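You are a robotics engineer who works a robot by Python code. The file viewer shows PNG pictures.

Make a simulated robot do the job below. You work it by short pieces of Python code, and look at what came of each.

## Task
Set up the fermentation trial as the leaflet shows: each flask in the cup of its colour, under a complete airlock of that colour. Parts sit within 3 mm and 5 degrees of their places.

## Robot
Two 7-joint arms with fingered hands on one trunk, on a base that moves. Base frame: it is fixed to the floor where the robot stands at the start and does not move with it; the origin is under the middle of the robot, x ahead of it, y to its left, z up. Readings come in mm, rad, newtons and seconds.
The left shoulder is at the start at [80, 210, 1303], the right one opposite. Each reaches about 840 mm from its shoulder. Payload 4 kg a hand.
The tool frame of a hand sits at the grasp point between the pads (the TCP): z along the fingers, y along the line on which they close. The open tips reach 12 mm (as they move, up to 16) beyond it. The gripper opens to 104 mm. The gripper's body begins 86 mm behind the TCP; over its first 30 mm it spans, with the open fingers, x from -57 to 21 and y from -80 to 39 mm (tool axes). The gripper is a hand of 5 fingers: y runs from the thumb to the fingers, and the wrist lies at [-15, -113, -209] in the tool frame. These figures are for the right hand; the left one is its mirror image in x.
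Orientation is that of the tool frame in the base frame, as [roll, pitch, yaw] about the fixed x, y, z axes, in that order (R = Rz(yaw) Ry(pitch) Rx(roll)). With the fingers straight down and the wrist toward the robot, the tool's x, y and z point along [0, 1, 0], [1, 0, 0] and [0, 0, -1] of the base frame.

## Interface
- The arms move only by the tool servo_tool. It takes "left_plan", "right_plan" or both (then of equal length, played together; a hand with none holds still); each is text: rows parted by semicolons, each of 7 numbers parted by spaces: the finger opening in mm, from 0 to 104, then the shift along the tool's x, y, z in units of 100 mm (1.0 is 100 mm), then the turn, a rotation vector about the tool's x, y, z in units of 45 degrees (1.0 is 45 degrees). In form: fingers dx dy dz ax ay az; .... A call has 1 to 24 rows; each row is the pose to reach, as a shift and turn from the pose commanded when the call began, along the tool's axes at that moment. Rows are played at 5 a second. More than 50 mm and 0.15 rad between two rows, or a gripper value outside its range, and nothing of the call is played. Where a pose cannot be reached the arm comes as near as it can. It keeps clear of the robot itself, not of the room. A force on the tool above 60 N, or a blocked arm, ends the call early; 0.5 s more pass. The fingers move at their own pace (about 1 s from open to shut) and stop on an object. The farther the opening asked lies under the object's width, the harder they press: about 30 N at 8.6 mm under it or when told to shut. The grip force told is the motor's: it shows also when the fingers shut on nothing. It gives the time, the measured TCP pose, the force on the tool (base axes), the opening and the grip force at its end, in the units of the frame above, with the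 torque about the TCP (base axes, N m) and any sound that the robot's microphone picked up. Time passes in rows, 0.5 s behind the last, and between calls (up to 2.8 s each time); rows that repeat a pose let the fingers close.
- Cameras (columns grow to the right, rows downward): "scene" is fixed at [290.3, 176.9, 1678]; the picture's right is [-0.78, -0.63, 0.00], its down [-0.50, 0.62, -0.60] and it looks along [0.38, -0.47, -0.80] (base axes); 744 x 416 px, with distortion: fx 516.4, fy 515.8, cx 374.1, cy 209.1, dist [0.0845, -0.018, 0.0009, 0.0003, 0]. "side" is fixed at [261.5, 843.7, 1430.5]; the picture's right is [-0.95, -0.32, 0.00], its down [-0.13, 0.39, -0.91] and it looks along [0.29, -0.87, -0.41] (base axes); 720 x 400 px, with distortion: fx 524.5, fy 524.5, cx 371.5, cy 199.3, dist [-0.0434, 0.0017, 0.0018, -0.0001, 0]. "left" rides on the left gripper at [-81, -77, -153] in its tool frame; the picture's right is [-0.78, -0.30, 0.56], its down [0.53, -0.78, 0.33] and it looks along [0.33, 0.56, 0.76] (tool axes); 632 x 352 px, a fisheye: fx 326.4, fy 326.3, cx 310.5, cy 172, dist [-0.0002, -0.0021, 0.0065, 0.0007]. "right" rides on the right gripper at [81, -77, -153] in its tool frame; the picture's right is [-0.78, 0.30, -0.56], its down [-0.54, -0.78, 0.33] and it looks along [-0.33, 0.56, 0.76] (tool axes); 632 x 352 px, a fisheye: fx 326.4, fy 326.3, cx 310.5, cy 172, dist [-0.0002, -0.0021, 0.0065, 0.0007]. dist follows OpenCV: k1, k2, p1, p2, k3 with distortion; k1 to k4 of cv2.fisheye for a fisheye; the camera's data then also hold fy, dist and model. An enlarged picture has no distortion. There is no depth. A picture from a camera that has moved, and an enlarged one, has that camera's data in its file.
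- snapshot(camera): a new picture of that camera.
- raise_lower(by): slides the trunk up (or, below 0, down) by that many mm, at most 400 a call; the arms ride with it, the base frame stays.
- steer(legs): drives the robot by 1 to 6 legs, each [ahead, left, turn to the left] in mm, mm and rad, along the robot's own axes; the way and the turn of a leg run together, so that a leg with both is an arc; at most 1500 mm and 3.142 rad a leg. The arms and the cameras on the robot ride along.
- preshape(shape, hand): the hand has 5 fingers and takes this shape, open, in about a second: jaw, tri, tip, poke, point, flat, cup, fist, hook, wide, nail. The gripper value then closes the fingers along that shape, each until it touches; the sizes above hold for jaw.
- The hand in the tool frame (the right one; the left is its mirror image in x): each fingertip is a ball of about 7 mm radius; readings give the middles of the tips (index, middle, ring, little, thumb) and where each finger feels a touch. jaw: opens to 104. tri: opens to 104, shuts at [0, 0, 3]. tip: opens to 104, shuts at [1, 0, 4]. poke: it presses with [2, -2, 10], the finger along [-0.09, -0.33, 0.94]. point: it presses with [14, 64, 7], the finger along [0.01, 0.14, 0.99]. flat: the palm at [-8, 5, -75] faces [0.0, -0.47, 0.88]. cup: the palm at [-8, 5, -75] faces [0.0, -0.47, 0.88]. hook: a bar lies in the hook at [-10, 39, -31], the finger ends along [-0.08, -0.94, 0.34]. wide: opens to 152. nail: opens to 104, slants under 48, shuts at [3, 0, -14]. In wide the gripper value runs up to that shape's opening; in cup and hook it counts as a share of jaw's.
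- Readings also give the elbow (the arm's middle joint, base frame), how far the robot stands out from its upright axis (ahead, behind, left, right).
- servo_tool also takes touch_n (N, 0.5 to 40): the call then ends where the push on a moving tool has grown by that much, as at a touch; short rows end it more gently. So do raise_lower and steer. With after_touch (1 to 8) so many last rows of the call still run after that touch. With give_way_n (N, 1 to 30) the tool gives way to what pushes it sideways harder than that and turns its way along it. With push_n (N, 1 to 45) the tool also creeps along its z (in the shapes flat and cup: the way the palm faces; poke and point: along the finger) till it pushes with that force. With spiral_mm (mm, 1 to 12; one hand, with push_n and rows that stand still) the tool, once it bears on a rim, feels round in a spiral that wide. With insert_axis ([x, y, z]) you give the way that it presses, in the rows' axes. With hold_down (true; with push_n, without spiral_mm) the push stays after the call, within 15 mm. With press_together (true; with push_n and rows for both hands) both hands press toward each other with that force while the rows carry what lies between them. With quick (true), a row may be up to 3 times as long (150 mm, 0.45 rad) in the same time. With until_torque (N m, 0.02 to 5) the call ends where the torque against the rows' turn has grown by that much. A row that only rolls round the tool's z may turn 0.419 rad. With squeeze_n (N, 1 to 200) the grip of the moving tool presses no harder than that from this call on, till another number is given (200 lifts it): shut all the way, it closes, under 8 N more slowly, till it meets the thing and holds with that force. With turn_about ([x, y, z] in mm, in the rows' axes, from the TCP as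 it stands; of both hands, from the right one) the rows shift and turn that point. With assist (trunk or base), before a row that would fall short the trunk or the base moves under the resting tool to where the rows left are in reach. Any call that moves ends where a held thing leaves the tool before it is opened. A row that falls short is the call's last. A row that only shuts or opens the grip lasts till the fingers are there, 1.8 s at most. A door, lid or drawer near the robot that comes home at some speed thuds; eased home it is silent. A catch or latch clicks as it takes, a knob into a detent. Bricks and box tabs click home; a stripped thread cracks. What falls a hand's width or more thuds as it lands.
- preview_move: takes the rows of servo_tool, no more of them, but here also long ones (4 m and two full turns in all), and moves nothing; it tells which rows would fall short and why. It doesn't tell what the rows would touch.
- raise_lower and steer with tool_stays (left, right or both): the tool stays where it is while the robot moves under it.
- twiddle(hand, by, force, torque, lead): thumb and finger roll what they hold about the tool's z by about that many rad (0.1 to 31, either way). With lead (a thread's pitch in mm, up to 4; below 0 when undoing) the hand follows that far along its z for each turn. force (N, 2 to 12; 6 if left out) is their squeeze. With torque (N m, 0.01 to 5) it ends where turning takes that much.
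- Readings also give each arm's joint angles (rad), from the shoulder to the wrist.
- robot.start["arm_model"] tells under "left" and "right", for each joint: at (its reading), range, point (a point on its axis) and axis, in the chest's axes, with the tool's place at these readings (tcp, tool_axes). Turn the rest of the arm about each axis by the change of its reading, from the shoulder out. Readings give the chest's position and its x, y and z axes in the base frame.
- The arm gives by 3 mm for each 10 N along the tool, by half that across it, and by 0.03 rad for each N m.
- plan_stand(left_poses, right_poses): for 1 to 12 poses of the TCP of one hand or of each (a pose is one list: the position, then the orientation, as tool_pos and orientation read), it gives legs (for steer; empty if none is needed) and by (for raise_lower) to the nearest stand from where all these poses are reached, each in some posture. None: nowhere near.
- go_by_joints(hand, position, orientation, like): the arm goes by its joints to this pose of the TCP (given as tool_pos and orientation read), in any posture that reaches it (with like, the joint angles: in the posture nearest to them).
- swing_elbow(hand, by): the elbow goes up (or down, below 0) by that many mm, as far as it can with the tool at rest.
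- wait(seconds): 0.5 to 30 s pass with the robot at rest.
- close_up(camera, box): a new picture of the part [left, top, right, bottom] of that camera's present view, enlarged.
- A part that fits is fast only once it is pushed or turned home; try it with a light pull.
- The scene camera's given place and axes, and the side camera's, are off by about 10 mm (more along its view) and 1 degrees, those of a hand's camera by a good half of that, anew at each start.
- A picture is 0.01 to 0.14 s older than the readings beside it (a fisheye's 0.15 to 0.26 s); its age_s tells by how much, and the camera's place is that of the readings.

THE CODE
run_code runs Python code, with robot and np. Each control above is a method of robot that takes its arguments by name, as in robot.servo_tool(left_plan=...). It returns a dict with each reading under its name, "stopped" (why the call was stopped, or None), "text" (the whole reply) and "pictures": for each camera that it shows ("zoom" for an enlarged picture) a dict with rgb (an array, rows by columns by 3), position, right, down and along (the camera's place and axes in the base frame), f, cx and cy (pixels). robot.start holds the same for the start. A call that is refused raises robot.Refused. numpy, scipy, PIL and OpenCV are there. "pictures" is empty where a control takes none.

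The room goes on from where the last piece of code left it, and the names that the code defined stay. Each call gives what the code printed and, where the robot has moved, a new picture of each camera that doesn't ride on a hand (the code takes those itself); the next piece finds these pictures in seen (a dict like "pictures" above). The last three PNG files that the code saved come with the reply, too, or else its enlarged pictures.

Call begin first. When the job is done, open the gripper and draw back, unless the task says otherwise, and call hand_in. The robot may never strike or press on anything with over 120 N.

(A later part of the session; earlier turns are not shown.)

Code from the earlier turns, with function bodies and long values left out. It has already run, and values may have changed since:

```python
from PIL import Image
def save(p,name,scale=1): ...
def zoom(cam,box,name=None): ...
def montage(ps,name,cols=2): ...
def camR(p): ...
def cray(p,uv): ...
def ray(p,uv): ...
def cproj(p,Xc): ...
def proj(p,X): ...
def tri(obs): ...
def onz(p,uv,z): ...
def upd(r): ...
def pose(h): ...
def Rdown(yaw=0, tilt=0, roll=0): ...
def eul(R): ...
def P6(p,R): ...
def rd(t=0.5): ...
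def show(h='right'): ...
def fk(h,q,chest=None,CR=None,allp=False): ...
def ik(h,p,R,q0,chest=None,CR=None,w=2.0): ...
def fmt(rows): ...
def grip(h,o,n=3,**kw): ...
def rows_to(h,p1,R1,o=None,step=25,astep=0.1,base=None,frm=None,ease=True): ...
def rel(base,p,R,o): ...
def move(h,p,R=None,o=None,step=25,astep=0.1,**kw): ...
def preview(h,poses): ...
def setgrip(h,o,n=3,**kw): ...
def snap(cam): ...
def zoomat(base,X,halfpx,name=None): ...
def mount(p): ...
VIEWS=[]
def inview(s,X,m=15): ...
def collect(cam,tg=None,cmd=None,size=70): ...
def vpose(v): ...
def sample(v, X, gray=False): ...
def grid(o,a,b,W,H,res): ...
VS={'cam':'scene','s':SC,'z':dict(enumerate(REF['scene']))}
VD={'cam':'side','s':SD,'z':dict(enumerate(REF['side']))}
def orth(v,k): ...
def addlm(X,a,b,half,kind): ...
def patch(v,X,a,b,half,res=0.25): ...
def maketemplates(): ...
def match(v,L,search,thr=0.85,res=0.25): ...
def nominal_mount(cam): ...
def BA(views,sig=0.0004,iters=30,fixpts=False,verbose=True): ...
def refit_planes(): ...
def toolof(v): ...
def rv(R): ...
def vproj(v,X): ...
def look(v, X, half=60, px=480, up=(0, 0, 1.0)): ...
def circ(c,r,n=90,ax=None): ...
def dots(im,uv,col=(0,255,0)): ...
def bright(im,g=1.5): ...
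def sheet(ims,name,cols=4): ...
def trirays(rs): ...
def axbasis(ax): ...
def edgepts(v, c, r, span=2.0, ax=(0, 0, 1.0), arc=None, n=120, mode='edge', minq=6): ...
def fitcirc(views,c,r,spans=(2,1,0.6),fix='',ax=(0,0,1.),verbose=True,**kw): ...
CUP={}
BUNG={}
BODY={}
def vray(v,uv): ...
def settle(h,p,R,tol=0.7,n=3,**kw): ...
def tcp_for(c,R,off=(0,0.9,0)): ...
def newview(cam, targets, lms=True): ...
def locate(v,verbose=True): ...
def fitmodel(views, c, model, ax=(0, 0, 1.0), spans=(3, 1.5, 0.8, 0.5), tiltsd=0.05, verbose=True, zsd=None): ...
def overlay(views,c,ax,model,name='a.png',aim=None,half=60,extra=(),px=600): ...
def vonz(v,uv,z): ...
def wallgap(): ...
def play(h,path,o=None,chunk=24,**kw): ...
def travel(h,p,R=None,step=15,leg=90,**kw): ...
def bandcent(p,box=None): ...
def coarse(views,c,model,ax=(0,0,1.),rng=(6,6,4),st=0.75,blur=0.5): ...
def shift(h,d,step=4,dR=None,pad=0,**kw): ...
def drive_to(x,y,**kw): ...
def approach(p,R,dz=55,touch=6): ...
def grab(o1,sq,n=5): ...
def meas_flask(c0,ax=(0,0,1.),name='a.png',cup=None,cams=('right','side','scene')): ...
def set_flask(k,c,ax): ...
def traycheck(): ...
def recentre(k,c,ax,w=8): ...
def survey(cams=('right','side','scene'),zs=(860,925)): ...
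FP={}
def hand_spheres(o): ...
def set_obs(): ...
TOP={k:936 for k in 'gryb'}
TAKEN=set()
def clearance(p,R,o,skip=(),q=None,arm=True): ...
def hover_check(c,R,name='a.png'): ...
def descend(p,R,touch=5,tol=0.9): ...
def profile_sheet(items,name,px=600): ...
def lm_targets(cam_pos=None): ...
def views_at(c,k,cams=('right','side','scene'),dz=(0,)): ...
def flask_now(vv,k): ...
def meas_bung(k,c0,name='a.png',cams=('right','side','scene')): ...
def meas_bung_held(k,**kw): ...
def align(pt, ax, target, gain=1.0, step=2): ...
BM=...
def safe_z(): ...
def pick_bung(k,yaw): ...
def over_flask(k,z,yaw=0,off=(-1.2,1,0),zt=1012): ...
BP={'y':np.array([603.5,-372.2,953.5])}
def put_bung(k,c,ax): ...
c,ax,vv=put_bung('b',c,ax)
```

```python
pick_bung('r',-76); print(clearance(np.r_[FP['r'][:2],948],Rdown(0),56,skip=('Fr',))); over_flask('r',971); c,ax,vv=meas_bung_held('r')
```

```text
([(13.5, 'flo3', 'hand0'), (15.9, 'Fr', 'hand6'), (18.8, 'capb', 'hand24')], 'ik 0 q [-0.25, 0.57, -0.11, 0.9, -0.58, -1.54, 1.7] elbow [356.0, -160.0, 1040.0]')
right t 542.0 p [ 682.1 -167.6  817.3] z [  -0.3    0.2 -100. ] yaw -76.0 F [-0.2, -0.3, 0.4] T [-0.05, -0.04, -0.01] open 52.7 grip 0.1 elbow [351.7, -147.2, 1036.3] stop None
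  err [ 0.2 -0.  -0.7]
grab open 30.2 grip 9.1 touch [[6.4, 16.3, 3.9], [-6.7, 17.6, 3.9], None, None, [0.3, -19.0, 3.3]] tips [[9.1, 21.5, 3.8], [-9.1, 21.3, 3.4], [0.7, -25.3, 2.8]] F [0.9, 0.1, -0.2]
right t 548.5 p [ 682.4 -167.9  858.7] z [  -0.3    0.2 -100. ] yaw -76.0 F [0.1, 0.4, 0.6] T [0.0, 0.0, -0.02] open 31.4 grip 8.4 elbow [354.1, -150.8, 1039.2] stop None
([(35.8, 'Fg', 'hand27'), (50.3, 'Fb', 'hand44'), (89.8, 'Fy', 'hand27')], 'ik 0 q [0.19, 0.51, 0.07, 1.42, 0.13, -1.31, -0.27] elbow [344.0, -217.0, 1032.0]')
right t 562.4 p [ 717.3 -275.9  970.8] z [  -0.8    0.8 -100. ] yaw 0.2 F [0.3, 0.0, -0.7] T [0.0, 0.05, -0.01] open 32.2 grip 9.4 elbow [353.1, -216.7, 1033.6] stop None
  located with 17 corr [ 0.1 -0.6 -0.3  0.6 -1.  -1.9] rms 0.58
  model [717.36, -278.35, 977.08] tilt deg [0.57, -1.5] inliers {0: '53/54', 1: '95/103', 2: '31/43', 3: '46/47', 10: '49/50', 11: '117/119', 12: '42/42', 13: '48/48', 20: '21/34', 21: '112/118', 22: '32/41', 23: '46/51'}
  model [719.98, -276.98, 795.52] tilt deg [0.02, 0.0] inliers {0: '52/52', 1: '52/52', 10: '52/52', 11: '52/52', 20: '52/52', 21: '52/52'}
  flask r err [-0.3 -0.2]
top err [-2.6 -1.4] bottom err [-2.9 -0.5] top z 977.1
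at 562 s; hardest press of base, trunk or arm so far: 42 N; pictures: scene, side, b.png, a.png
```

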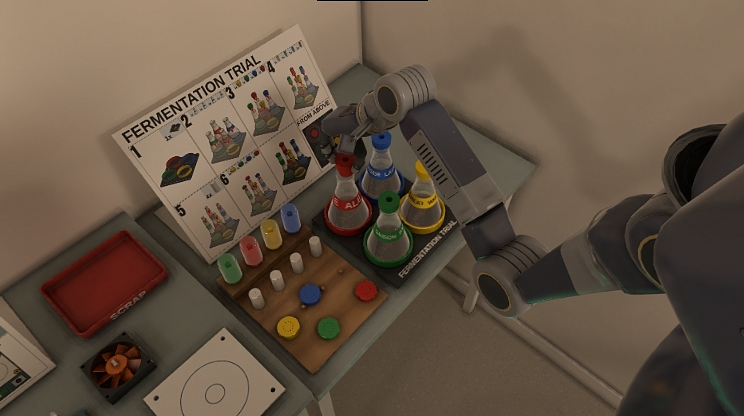

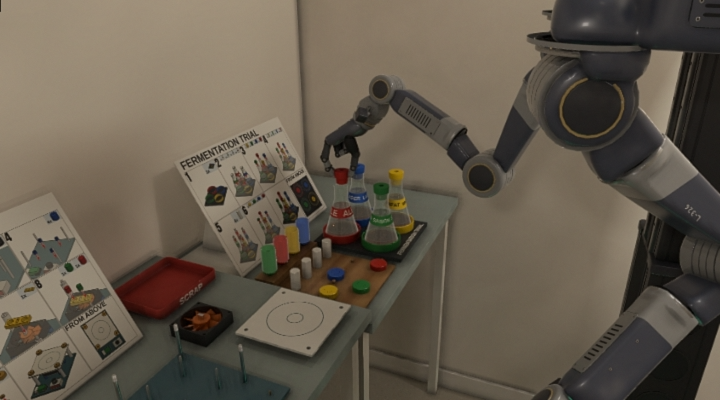

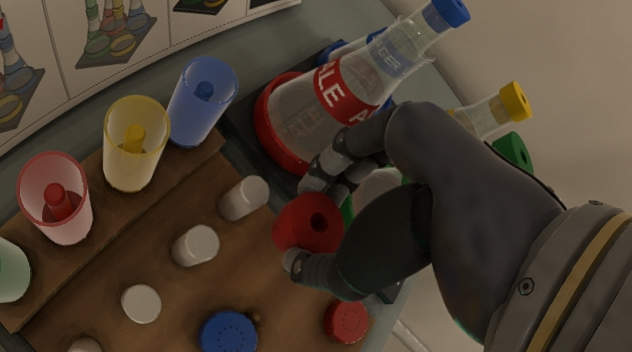

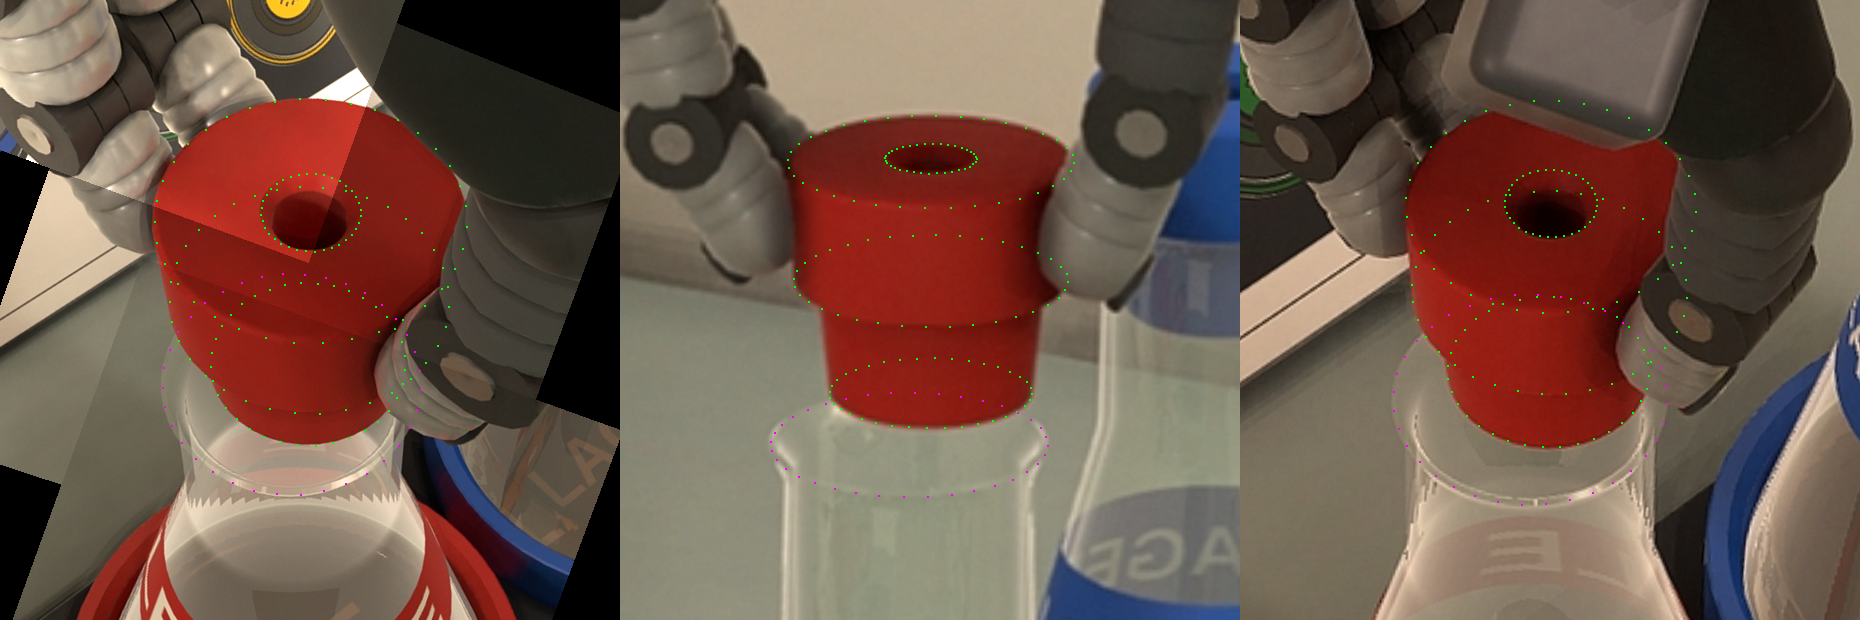

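```python
c,ax,vv=put_bung('r',c,ax)
for k in 'ygbr':
    for yaw in(10,0,-15,-25): print(k,yaw,*clearance(np.r_[BODY[k][:2],856],Rdown(yaw),50,skip=('body'+k,)))
```

```text
STOPPED stopped in row 19 (right hand): the force on the tool changed by as much as was asked; the commanded pose now lies on the row's line, as far along as the tool got
right t 568.5 p [ 720.5 -275.   946.6] z [   1.1   -2.1 -100. ] yaw 0.3 F [0.3, 0.2, 1.1] T [-0.01, 0.02, 0.0] open 32.1 grip 11.6 elbow [340.7, -214.8, 1028.5] stop None
[0.06, 0.16, 0.88] top z est 952.5813024687276
[0.14, -0.2, 5.78]
  located with 17 corr [ 0.6 -1.1  0.1  0.4 -1.4 -0.3] rms 0.49
  model [719.96, -277.0, 953.51] tilt deg [0.06, -0.09] inliers {0: '63/63', 1: '92/100', 2: '47/48', 3: '39/43', 10: '58/63', 11: '99/115', 12: '44/48', 13: '43/43', 20: '57/61', 21: '116/118', 22: '53/53', 23: '50/51'}
  model [719.81, -277.0, 795.54] tilt deg [0.04, 0.01] inliers {0: '53/53', 1: '53/53', 10: '52/52', 11: '51/52', 20: '52/52', 21: '52/52'}
  flask r err [-0.4 -0.2]
top err [0.1 0. ] bottom err [0.1 0.1] top z 953.5
y 10 [(20.3, 'bodyr', 'hand0'), (23.5, 'bodyb', 'hand44'), (23.8, 'flo2', 'hand24')] ik 0 q [-0.07, 0.63, -0.01, 0.93, 0.09, -0.92, -0.13] elbow [378.0, -183.0, 1048.0]
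y 0 [(20.3, 'bodyb', 'hand45'), (22.5, 'flo2', 'hand24'), (25.9, 'bodyr', 'hand0')] ik 0 q [-0.11, 0.62, -0.01, 0.95, -0.08, -0.92, 0.14] elbow [375.0, -177.0, 1047.0]
y -15 [(18.9, 'bodyb', 'hand45'), (23.2, 'flo2', 'hand24'), (30.0, 'bodyr', 'hand24')] ik 0 q [-0.16, 0.63, -0.03, 0.92, -0.3, -0.98, 0.54] elbow [378.0, -168.0, 1049.0]
y -25 [(16.3, 'bodyb', 'hand12'), (24.8, 'bodyr', 'hand24'), (25.4, 'flo2', 'hand24')] ik 0 q [-0.19, 0.66, -0.06, 0.88, -0.41, -1.05, 0.79] elbow [385.0, -163.0, 1054.0]
g 10 [(23.7, 'bodyr', 'hand44'), (23.9, 'flo0', 'hand24'), (40.5, 'flo1', 'hand24')] ik 0 q [-0.26, 0.72, -0.05, 0.78, -0.06, -0.86, 0.14] elbow [396.0, -148.0, 1065.0]
g 0 [(20.5, 'bodyr', 'hand45'), (22.6, 'flo0', 'hand24'), (41.0, 'bodyy', 'hand44')] ik 0 q [-0.29, 0.73, -0.06, 0.77, -0.21, -0.9, 0.43] elbow [396.0, -142.0, 1066.0]
g -15 [(19.0, 'bodyr', 'hand45'), (23.4, 'flo0', 'hand24'), (35.3, 'bodyy', 'hand45')] ik 0 q [-0.33, 0.77, -0.11, 0.7, -0.38, -0.99, 0.82] elbow [404.0, -132.0, 1075.0]
g -25 [(16.5, 'bodyr', 'hand12'), (25.6, 'flo0', 'hand24'), (33.0, 'bodyy', 'hand45')] ik 0 q [-0.36, 0.83, -0.16, 0.61, -0.44, -1.06, 1.06] elbow [415.0, -125.0, 1086.0]
b 10 [(20.3, 'bodyy', 'hand0'), (23.8, 'flo3', 'hand24'), (28.8, 'Fr', 'hand65')] ik 0 q [0.03, 0.61, 0.02, 0.96, 0.16, -0.94, -0.28] elbow [374.0, -198.0, 1046.0]
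b 0 [(22.5, 'flo3', 'hand24'), (25.9, 'bodyy', 'hand0'), (35.2, 'Fr', 'hand63')] ik 0 q [-0.01, 0.59, 0.02, 0.98, -0.01, -0.93, -0.01] elbow [370.0, -191.0, 1043.0]
b -15 [(23.3, 'flo3', 'hand24'), (30.0, 'bodyy', 'hand24'), (38.3, 'Fr', 'hand62')] ik 0 q [-0.08, 0.6, 0.01, 0.98, -0.24, -0.97, 0.4] elbow [370.0, -182.0, 1044.0]
b -25 [(24.8, 'bodyy', 'hand24'), (25.5, 'flo3', 'hand24'), (38.0, 'Fr', 'hand43')] ik 0 q [-0.1, 0.62, -0.02, 0.94, -0.37, -1.03, 0.66] elbow [376.0, -178.0, 1047.0]
r 10 [(20.0, 'bodyg', 'hand0'), (23.6, 'bodyy', 'hand44'), (23.7, 'flo1', 'hand24')] ik 0 q [-0.16, 0.66, -0.03, 0.88, 0.01, -0.89, 0.01] elbow [385.0, -167.0, 1054.0]
r 0 [(20.4, 'bodyy', 'hand45'), (22.4, 'flo1', 'hand24'), (25.6, 'bodyg', 'hand0')] ik 0 q [-0.2, 0.66, -0.04, 0.88, -0.15, -0.92, 0.28] elbow [384.0, -161.0, 1054.0]
r -15 [(18.9, 'bodyy', 'hand45'), (23.2, 'flo1', 'hand24'), (30.3, 'bodyg', 'hand24')] ik 0 q [-0.25, 0.69, -0.07, 0.84, -0.34, -0.99, 0.68] elbow [389.0, -152.0, 1059.0]
r -25 [(16.3, 'bodyy', 'hand12'), (25.1, 'bodyg', 'hand24'), (25.4, 'flo1', 'hand24')] ik 0 q [-0.27, 0.73, -0.11, 0.77, -0.43, -1.07, 0.93] elbow [398.0, -146.0, 1066.0]
at 576 s; hardest press of base, trunk or arm so far: 42 N; pictures: scene, side, c.png
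```

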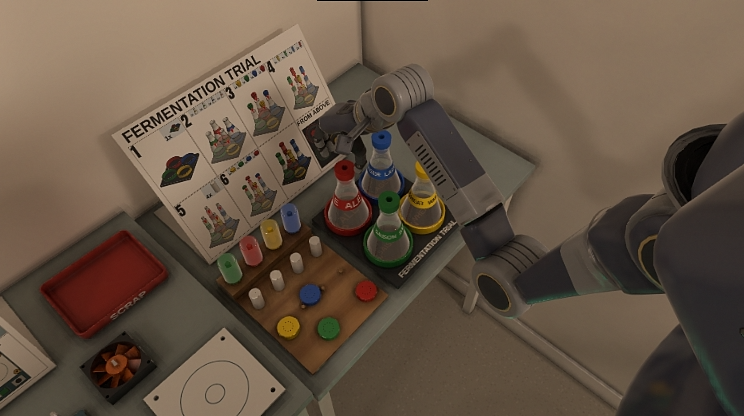

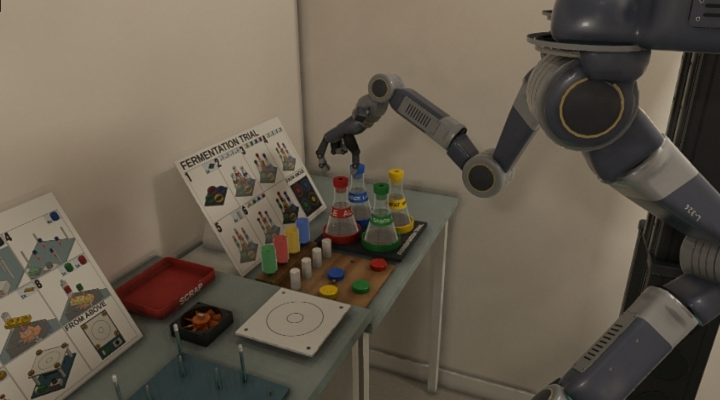

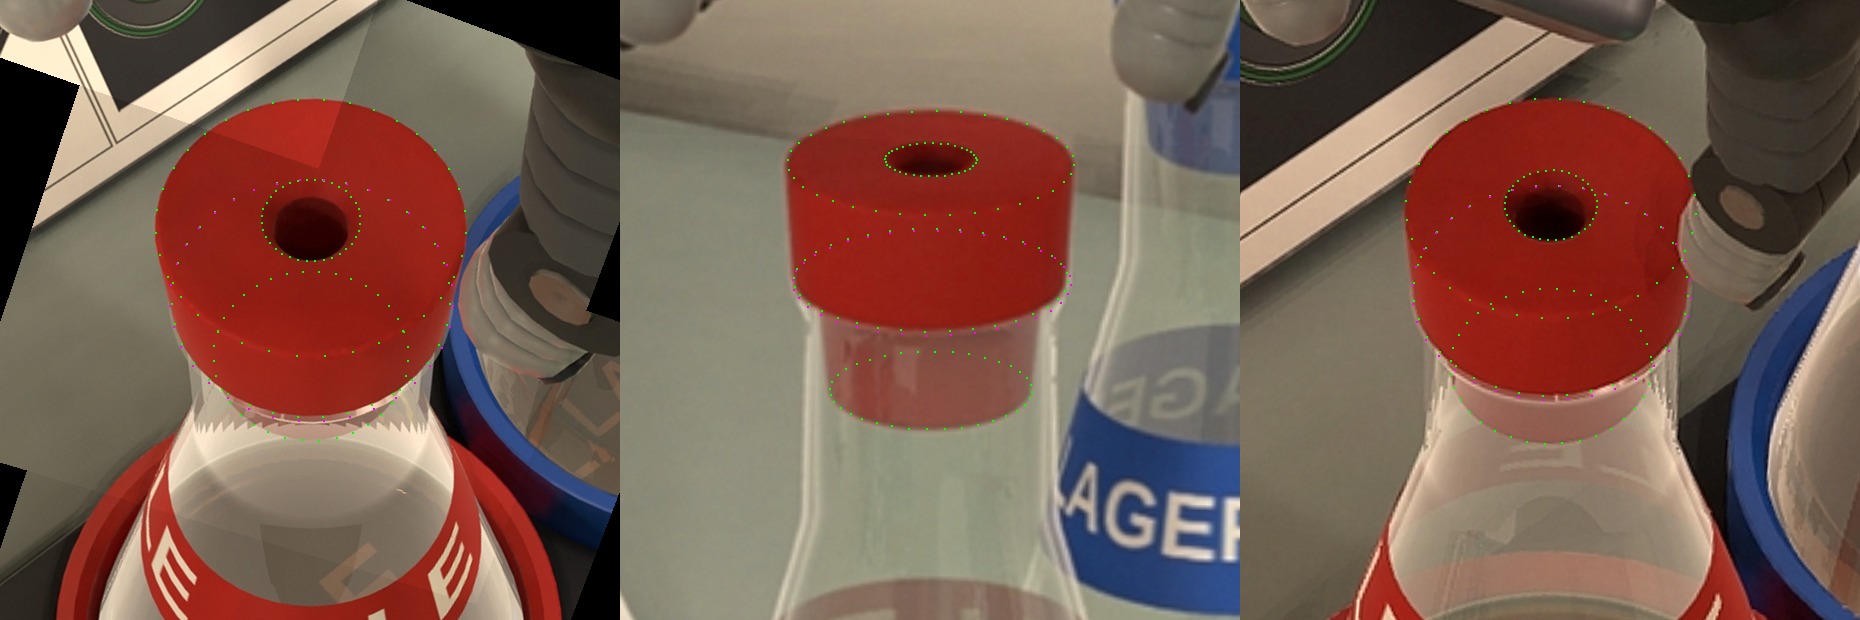

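```python
AV=VIEWS[:7]+[VS,VD]
for k in 'gry':
    print(k); c=BODY[k]
    fitcirc(AV,c[:3],16.4,spans=(0.6,0.4),arc=(-1,0)); fitcirc(AV,c[:3],14.9,spans=(0.6,0.4),arc=(-1,0))
    fitcirc(AV,np.r_[c[:2],817.5],16.4,spans=(1.5,0.8,0.5),arc=(0.1,1),fix='xyr',minq=4)
    fitcirc(AV,np.r_[c[:2],820],16.4,spans=(1,0.5),arc=(0.1,1),fix='xyr',minq=4)
    fitcirc(AV[:-1],np.r_[c[:2],866],5.2,spans=(1.2,0.8,0.5),arc=(-1,0),minq=4)
k='b'; R=Rdown(-12); pg=tcp_for(np.r_[BODY[k][:2],856],R,(-0.8,0.7,0))
travel('right',[720,-277,1005],step=20); setgrip('right',50,1)
travel('right',[pg[0],pg[1],1005],R,step=25); travel('right',pg+[0,0,45],R,step=20); rd(); show()
v=newview('right',[(BODY[k][:3]-[0,0,20],45)]+lm_targets()); print(toolof(v)[0]-pose('right')[0])
im,pj,_=look(v,BODY[k][:3]-[0,0,22],45,700); im=bright(im); dots(im,pj(circ(BODY[k][:3],16.4,40))); Image.fromarray(im).save('a.png')
```

```text
g
  fit [793.96, -28.83, 874.21, 16.32] views 7 n 324 inl 0.92
  fit [793.82, -28.72, 873.56, 14.83] views 7 n 266 inl 0.95
  fit [794.03, -28.76, 817.14, 16.4] views 7 n 322 inl 0.83
  fit [794.03, -28.76, 820.67, 16.4] views 7 n 377 inl 0.94
  fit [793.85, -28.67, 865.76, 4.63] views 6 n 356 inl 0.95
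r
  fit [790.18, -78.49, 874.11, 16.46] views 8 n 355 inl 0.93
  fit [790.21, -78.52, 873.68, 14.77] views 8 n 284 inl 0.98
  fit [790.14, -78.51, 817.47, 16.4] views 8 n 379 inl 0.91
  fit [790.14, -78.51, 820.97, 16.4] views 8 n 418 inl 0.99
  fit [790.2, -78.5, 865.82, 4.64] views 7 n 349 inl 0.94
y
  fit [786.62, -128.34, 874.26, 16.43] views 9 n 510 inl 0.96
  fit [786.64, -128.36, 873.65, 14.79] views 9 n 469 inl 0.98
  fit [786.63, -128.34, 817.5, 16.4] views 9 n 468 inl 0.92
  fit [786.63, -128.34, 820.7, 16.4] views 9 n 448 inl 0.83
  fit [786.3, -128.33, 865.67, 4.95] views 8 n 478 inl 0.87
right t 584.5 p [ 779.3 -177.2  900.8] z [   0.1    0.4 -100. ] yaw -12.1 F [-0.1, 0.4, -0.6] T [-0.01, -0.02, 0.03] open 49.4 grip 0.1 elbow [372.3, -185.8, 1046.9] stop None
  located with 18 corr [ 0.5 -0.   0.3  0.3 -0.1  0.3] rms 0.36
[ 0.3 -0.1 -0.3]
at 584 s; hardest press of base, trunk or arm so far: 42 N; pictures: scene, side, a.png
```

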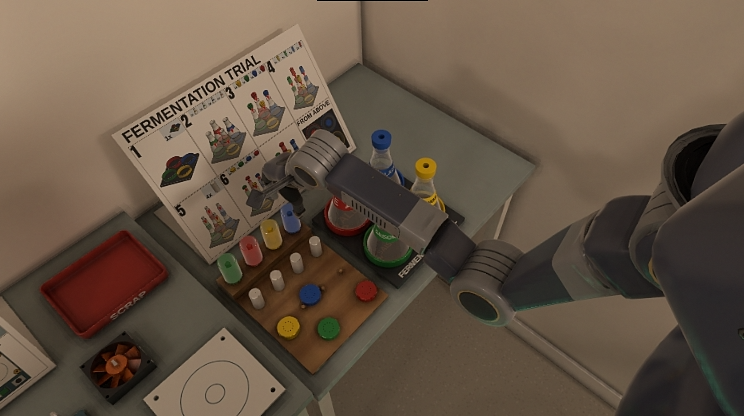

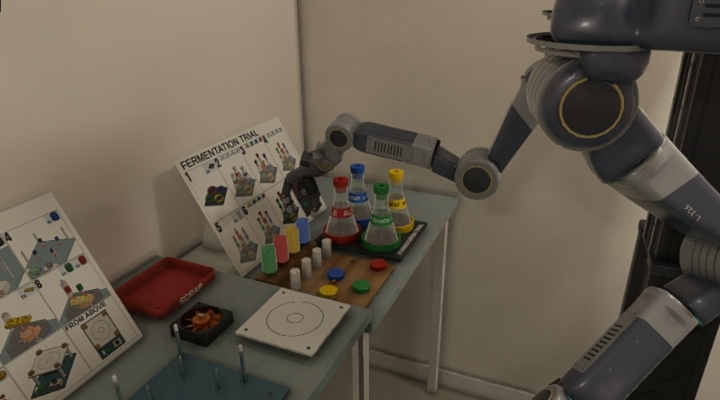

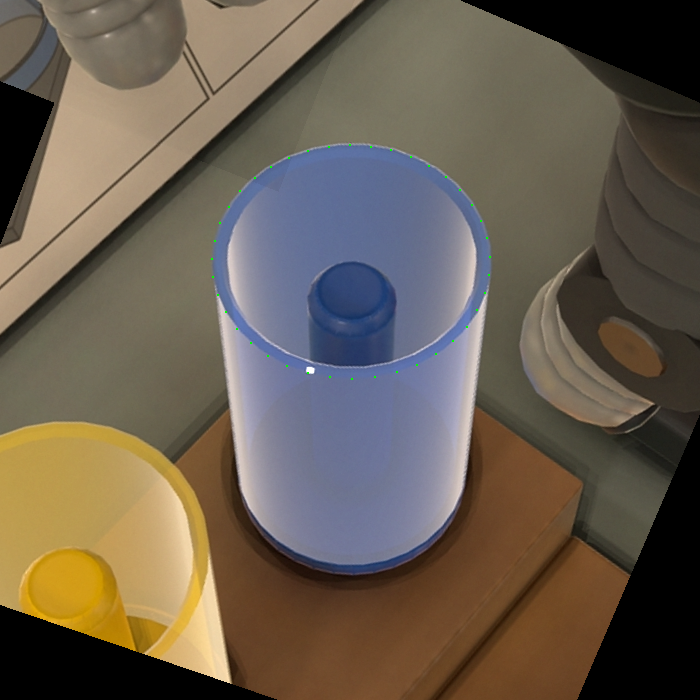

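```python
descend(pg,R,tol=0.7); grab(40,10)
r=shift('right',[0,0,35],step=2.5,touch_n=5); rd(); show()
if not r['stopped']: shift('right',[0,0,35],step=8); rd(1); show()
p,R=pose('right'); c0=p+R@np.array([-0.8,0.7,-18])
vv=[newview('right',[(c0-[0,0,20],40),(c0-[0,0,65],35)]+lm_targets()),newview('side',[(c0-[0,0,45],30)]),newview('scene',[(c0-[0,0,45],30)])]
YM=[(0,16.4,dict(arc=(-1,0.0))),(-0.55,14.8,dict(arc=(-1,0.0),maxspan=0.6)),(-56.8,16.4,dict(arc=(0.1,1),minq=4)),(-53.4,16.4,dict(arc=(0.1,1),minq=4,maxspan=1))]
c=coarse(vv,c0,YM,rng=(4,4,3),st=0.5); c,ax=fitmodel(vv,c,YM,spans=(1.5,1,0.6,0.5),tiltsd=0.1)
overlay(vv,c,ax,YM,'a.png',aim=c-[0,0,42],half=58,px=620)
```

```text
right t 589.5 p [ 780.8 -177.6  857.5] z [  -0.6    0.3 -100. ] yaw -12.1 F [0.3, -0.3, -0.7] T [-0.01, 0.0, 0.0] open 49.4 grip 0.1 elbow [369.3, -183.1, 1041.5] stop None
  err [-1.8 -0.4  1.5]
grab open 26.2 grip 9.6 touch [[8.8, 15.3, 3.7], [-7.1, 13.5, 3.7], None, None, [-0.2, -16.3, 2.9]] tips [[8.1, 20.2, 4.7], [-9.8, 17.9, 4.6], [-0.1, -20.5, 2.6]] F [0.3, 0.0, 0.1]
right t 597.0 p [ 782.5 -177.2  894.3] z [  -0.6    0.3 -100. ] yaw -12.1 F [0.0, -0.7, 0.4] T [0.05, -0.04, 0.03] open 25.4 grip 10.2 elbow [373.8, -184.3, 1045.5] stop None
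right t 599.8 p [ 779.6 -176.6  927.1] z [  -0.6    0.3 -100. ] yaw -12.1 F [0.4, -0.5, -0.1] T [0.01, 0.02, -0.04] open 25.0 grip 9.8 elbow [380.4, -182.4, 1046.2] stop None
  located with 15 corr [ 0.6 -0.4 -0.1 -0.1 -0.2  0.2] rms 0.35
  model [780.31, -176.27, 944.42] tilt deg [-0.55, 0.58] inliers {0: '38/41', 1: '46/48', 2: '41/48', 3: '54/54', 10: '53/55', 11: '11/13', 12: '36/40', 13: '29/31', 20: '20/20', 21: '18/20', 22: '46/53', 23: '54/54'}
at 600 s; hardest press of base, trunk or arm so far: 42 N; pictures: scene, side, a.png
```

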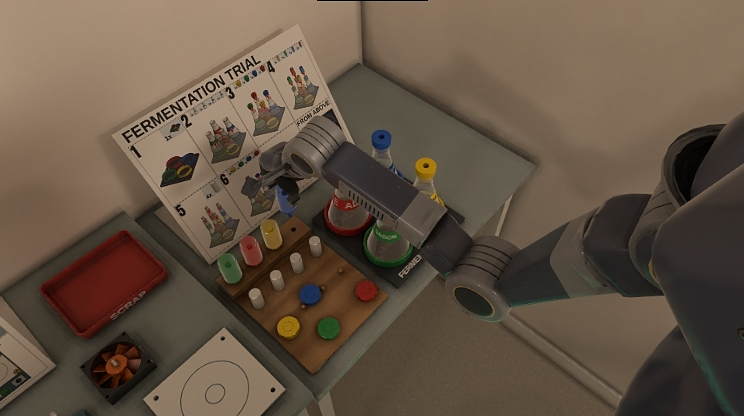

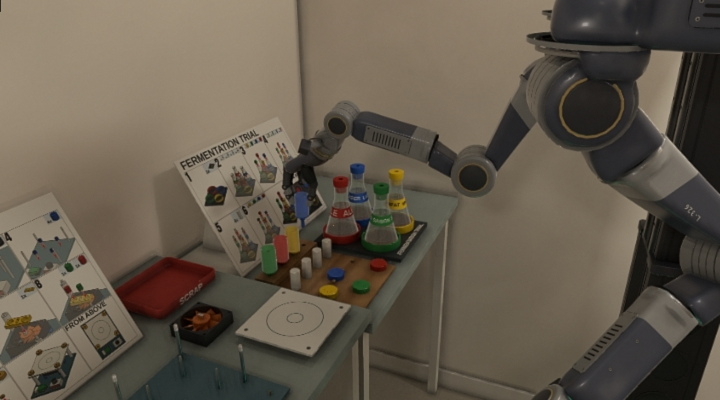

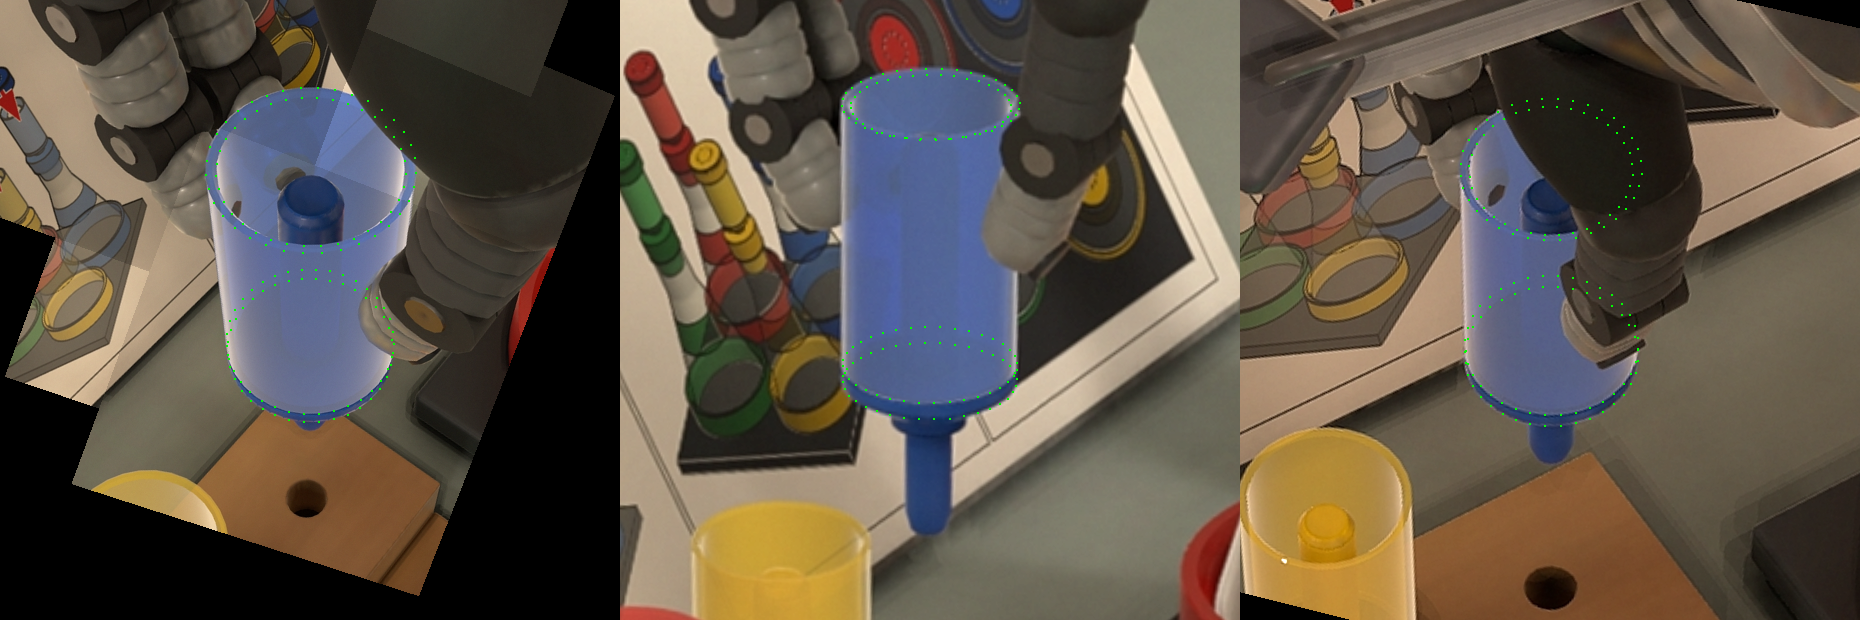

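```python
TAKEN.add(('body','b')); set_obs()
t1=fitcirc(vv,c-ax*87,3.4,spans=(1.5,0.8,0.5),arc=(0.2,1),ax=ax,fix='r',minq=4); print((t1[:3]-c)@ax,(t1[:3]-c)-ax*((t1[:3]-c)@ax))
t2=fitcirc(vv[1:2],c-ax*65,7,spans=(1.5,0.8,0.5),arc=(0.2,0.8),ax=ax,fix='xy',minq=4); print((t2[:3]-c)@ax)
print(clearance(np.r_[BP['b'][:2],1000],Rdown(0),50,skip=('Fb',)))
travel('right',[780,-178,1045],R,step=20,leg=130)
R=Rdown(0); p=tcp_for(np.r_[BP['b'][:2],1045],R,(-0.3,0.7,0)); travel('right',p,R,step=20,leg=130); move('right',p-[0,0,15],R,step=5); rd(1); show()
```

```text
fit [781.25, -177.13, 856.78, 3.4] views 3 n 157 inl 0.9
-87.64799195786645 [0.1 0.  0. ]
  fit [780.93, -176.94, 879.03, 7.0] views 1 n 28 inl 1.0
-65.39818822312776
([(65.2, 'Fy', 'hand24'), (81.3, 'Fr', 'hand0'), (112.5, 'Fg', 'hand24')], 'ik 0 q [0.4, 0.68, 0.14, 1.36, 0.23, -1.47, -0.49] elbow [379.0, -258.0, 1058.0]')
right t 608.7 p [ 713.  -381.6 1030.2] z [   0.2   -0.4 -100. ] yaw -0.0 F [0.3, 0.0, -0.8] T [-0.01, 0.03, -0.01] open 25.2 grip 9.8 elbow [392.7, -256.8, 1064.7] stop None
at 609 s; hardest press of base, trunk or arm so far: 42 N; pictures: scene, side
```

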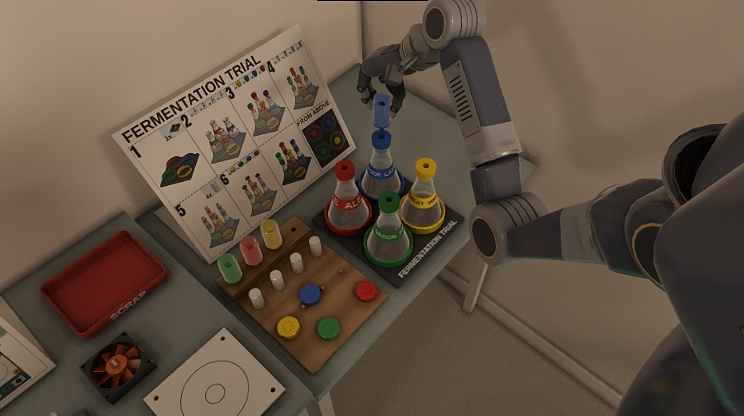

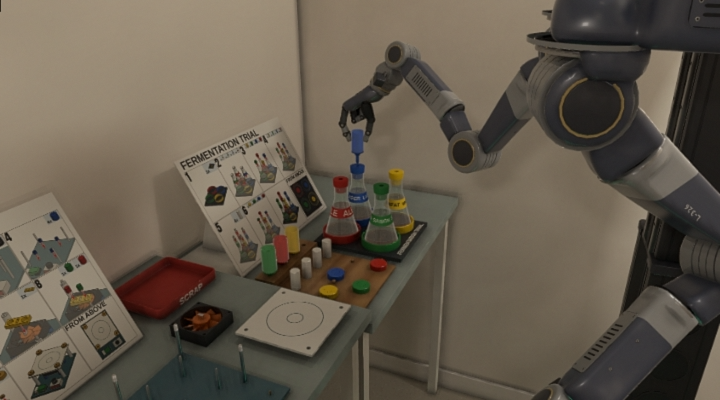

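```python
YMH=YM+[(-87.6,3.4,dict(arc=(0.2,1),minq=4,maxspan=1))]
def bung_now(vv,k):
    c,ax=fitmodel(vv,BP[k],[BM[0],BM[2],BM[3]],spans=(1.2,0.8,0.5),tiltsd=0.01); BP[k]=c; print('  bung',k,'err to cup',c[:2]-CUP[k][:2]); return c
def meas_body(k,c0,ax=(0,0,1.),model=None,name='a.png',rng=(4,4,3)):
    model=model or YMH; vv=[]
    vv.append(newview('right',[(c0-[0,0,20],40),(c0-[0,0,75],40),(np.r_[CUP[k][:2],865],40)]+lm_targets()))
    for cam in('side','scene'): vv.append(newview(cam,[(c0-[0,0,25],30),(c0-[0,0,85],30),(np.r_[CUP[k][:2],865],30)]))
    c=coarse(vv,c0,model[:3],ax,rng=rng,st=0.5); c,ax=fitmodel(vv,c,model,ax,spans=(1.5,1,0.6,0.5),tiltsd=0.1)
    b=bung_now(vv,k)
    overlay(vv,c,ax,model,name,aim=c-[0,0,50],half=66,extra=[(b,6.15),(b-[0,0,0.4],19.3)],px=620)
    print('rim err',c[:2]-b[:2],'tip err',(c-ax*87.6)[:2]-b[:2],'rim z',round(c[2],1),'tip above bung',round(c[2]-87.6-b[2],1))
    return c,ax,vv
def meas_body_held(k,**kw):
    p,R=pose('right'); return meas_body(k,p+R@np.array([-0.5,0.7,-17.5]),-R[:,2],**kw)
c,ax,vv=meas_body_held('b')
```

```text
located with 18 corr [-0.6  0.2  0.4 -0.6  0.6  0.3] rms 0.41
  model [711.18, -379.47, 1049.07] tilt deg [-1.55, 1.31] inliers {0: '38/38', 1: '46/54', 2: '44/49', 3: '54/54', 4: '46/51', 10: '48/54', 11: '3/5', 12: '31/38', 13: '30/32', 14: '50/50', 20: '55/60', 21: '57/57', 22: '49/49', 23: '56/56', 24: '48/52'}
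  model [713.33, -380.49, 953.66] tilt deg [0.06, -0.23] inliers {0: '30/31', 1: '53/54', 2: '20/36', 10: '59/59', 11: '49/49', 12: '40/40', 20: '56/57', 21: '55/55', 22: '52/52'}
  bung b err to cup [0.7 0.1]
rim err [-2.1  1. ] tip err [ 0.2 -1. ] rim z 1049.1 tip above bung 7.8
at 609 s; hardest press of base, trunk or arm so far: 42 N; pictures: a.png
```

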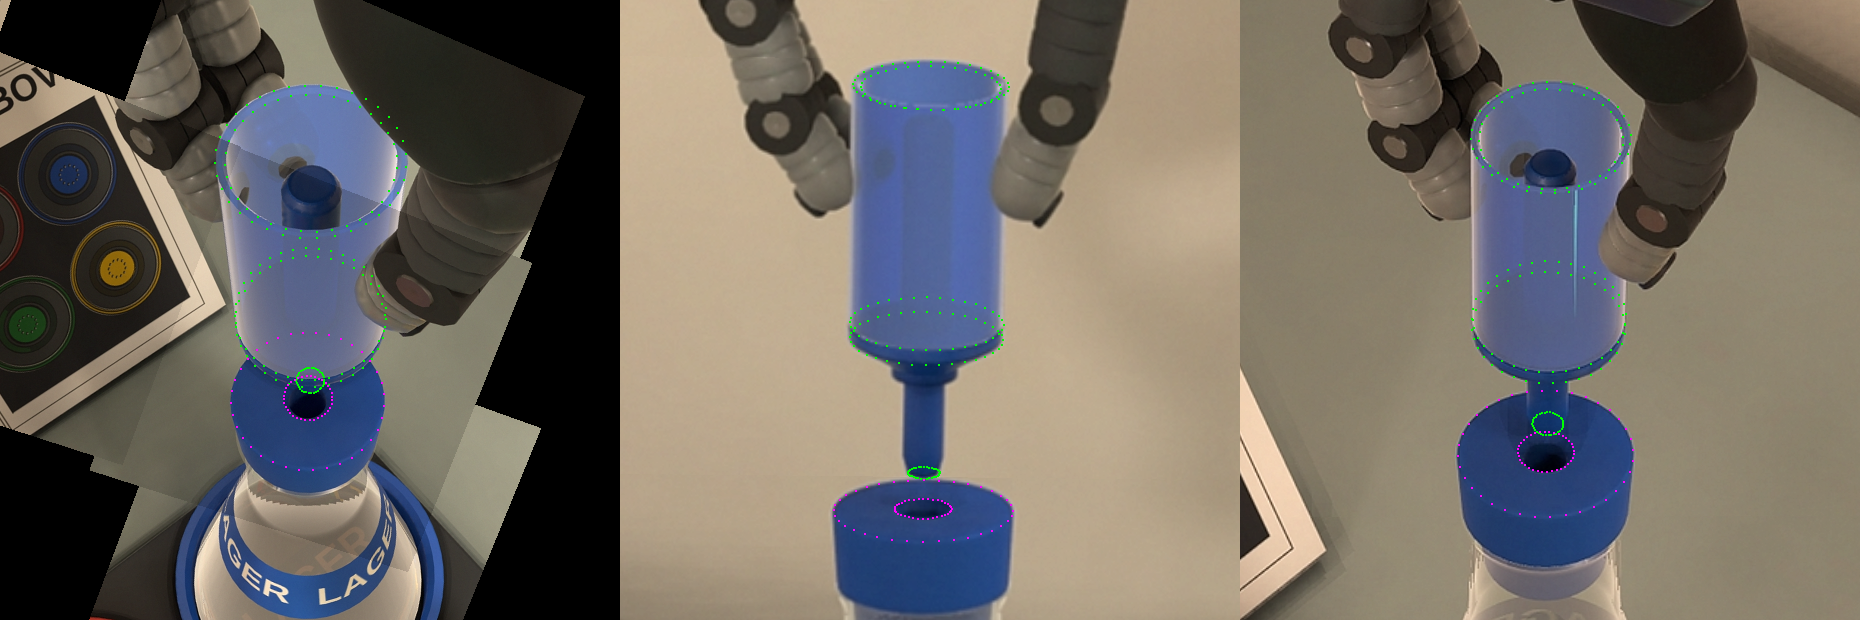

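```python
def align_tip(k,c,ax,gap=3,gain=1.0):
    tip=c-ax*87.6; align(tip,ax,BP[k]+[0,0,gap],gain=gain); rd(1)
align_tip('b',c,ax); c,ax,vv=meas_body_held('b')
```

```text
located with 17 corr [-0.2 -0.6 -0.3 -0.2 -0.5 -0.2] rms 0.27
  model [713.23, -380.63, 1043.59] tilt deg [-0.15, -0.19] inliers {0: '37/41', 1: '49/51', 2: '43/49', 3: '54/54', 4: '50/52', 10: '38/43', 11: '2/4', 12: '27/28', 13: '39/42', 14: '25/25', 20: '52/58', 21: '56/56', 22: '47/49', 23: '56/56', 24: '52/52'}
  model [713.31, -380.46, 953.69] tilt deg [0.14, -0.28] inliers {0: '27/28', 1: '50/53', 2: '16/24', 10: '52/52', 11: '52/52', 12: '39/39', 20: '52/56', 21: '55/55', 22: '52/52'}
  bung b err to cup [0.7 0.1]
rim err [-0.1 -0.2] tip err [0.2 0.1] rim z 1043.6 tip above bung 2.3
at 611 s; hardest press of base, trunk or arm so far: 42 N; pictures: scene, side, a.png
```

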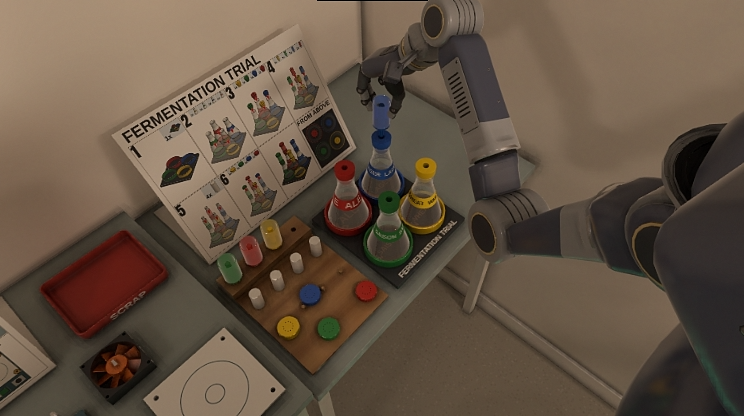

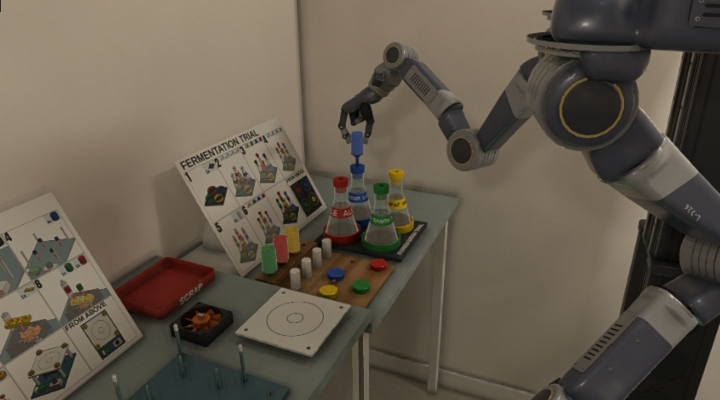

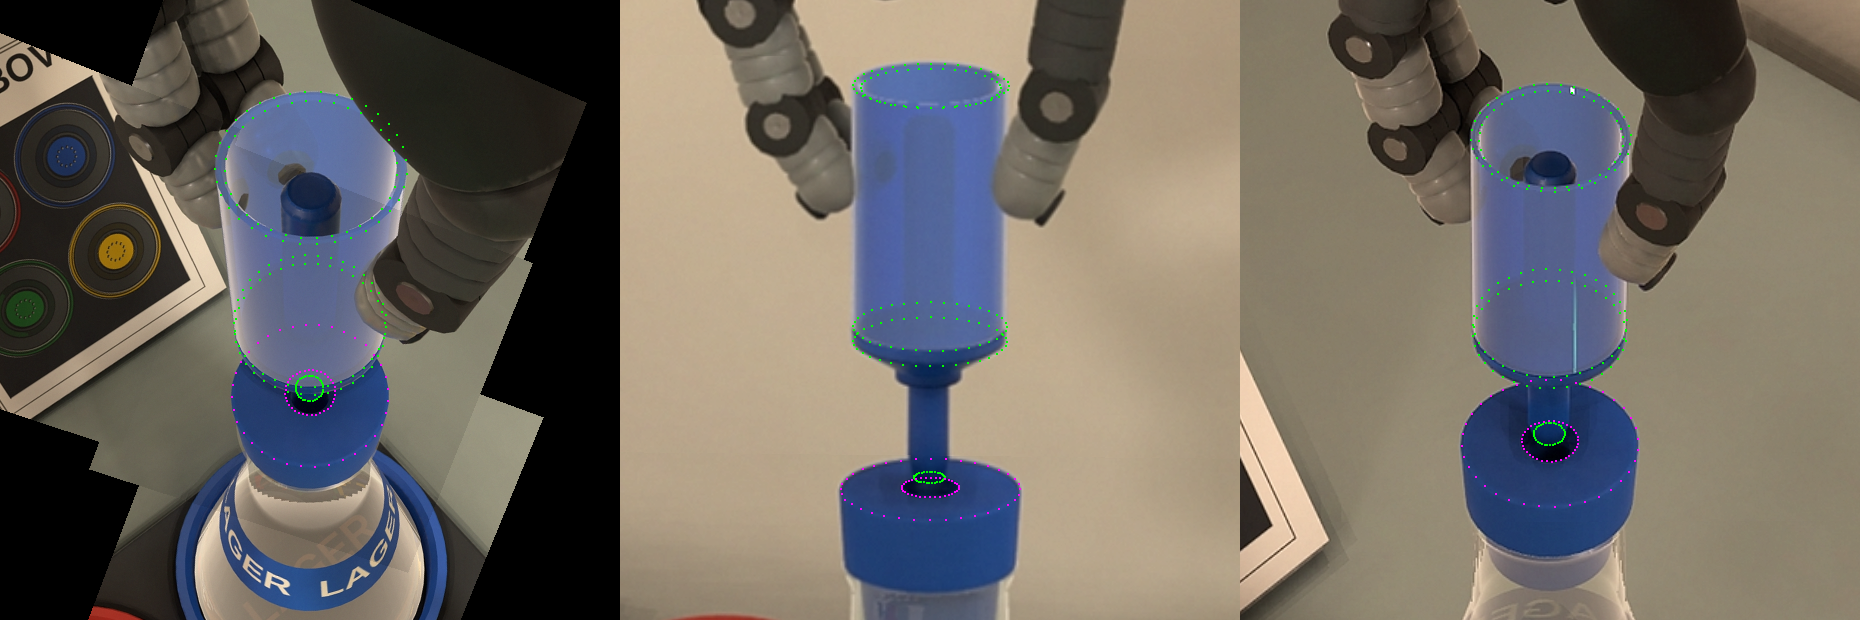

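```python
def insert_body(k,c):
    z0=pose('right')[0][2]; d=c[2]-1018.9
    r=shift('right',[0,0,-d-2],step=1.3,touch_n=3); r=rd(); show(); est=c[2]+pose('right')[0][2]-z0; print(r['right_mean force'],'rim z est',est)
    return est
est=insert_body('b',c); c,ax,vv=meas_body_held('b',model=YM)
```

```text
right t 616.3 p [ 715.  -381.6 1000.7] z [  -2.1    2.2 -100. ] yaw 0.0 F [-0.2, 0.3, 1.5] T [-0.01, -0.03, -0.02] open 25.5 grip 10.4 elbow [387.5, -256.0, 1063.8] stop None
[-0.09, -0.11, 1.65] rim z est 1018.6882369576358
  located with 13 corr [-0.6 -0.5 -0.1 -0.3  0.1  0.5] rms 0.48
  model [714.1, -380.11, 1018.71] tilt deg [0.02, 0.52] inliers {0: '36/42', 1: '38/58', 2: '47/51', 3: '54/55', 10: '44/50', 11: '2/5', 12: '23/27', 13: '44/44', 20: '57/58', 21: '56/57', 22: '44/55', 23: '55/56'}
  model [713.96, -380.3, 953.48] tilt deg [0.14, -0.32] inliers {0: '19/23', 1: '55/56', 2: '25/36', 10: '46/46', 11: '43/45', 12: '49/49', 20: '28/31', 21: '53/53', 22: '52/52'}
  bung b err to cup [1.3 0.2]
rim err [0.1 0.2] tip err [ 0.1 -0.6] rim z 1018.7 tip above bung -22.4
at 616 s; hardest press of base, trunk or arm so far: 42 N; pictures: scene, side, a.png
```

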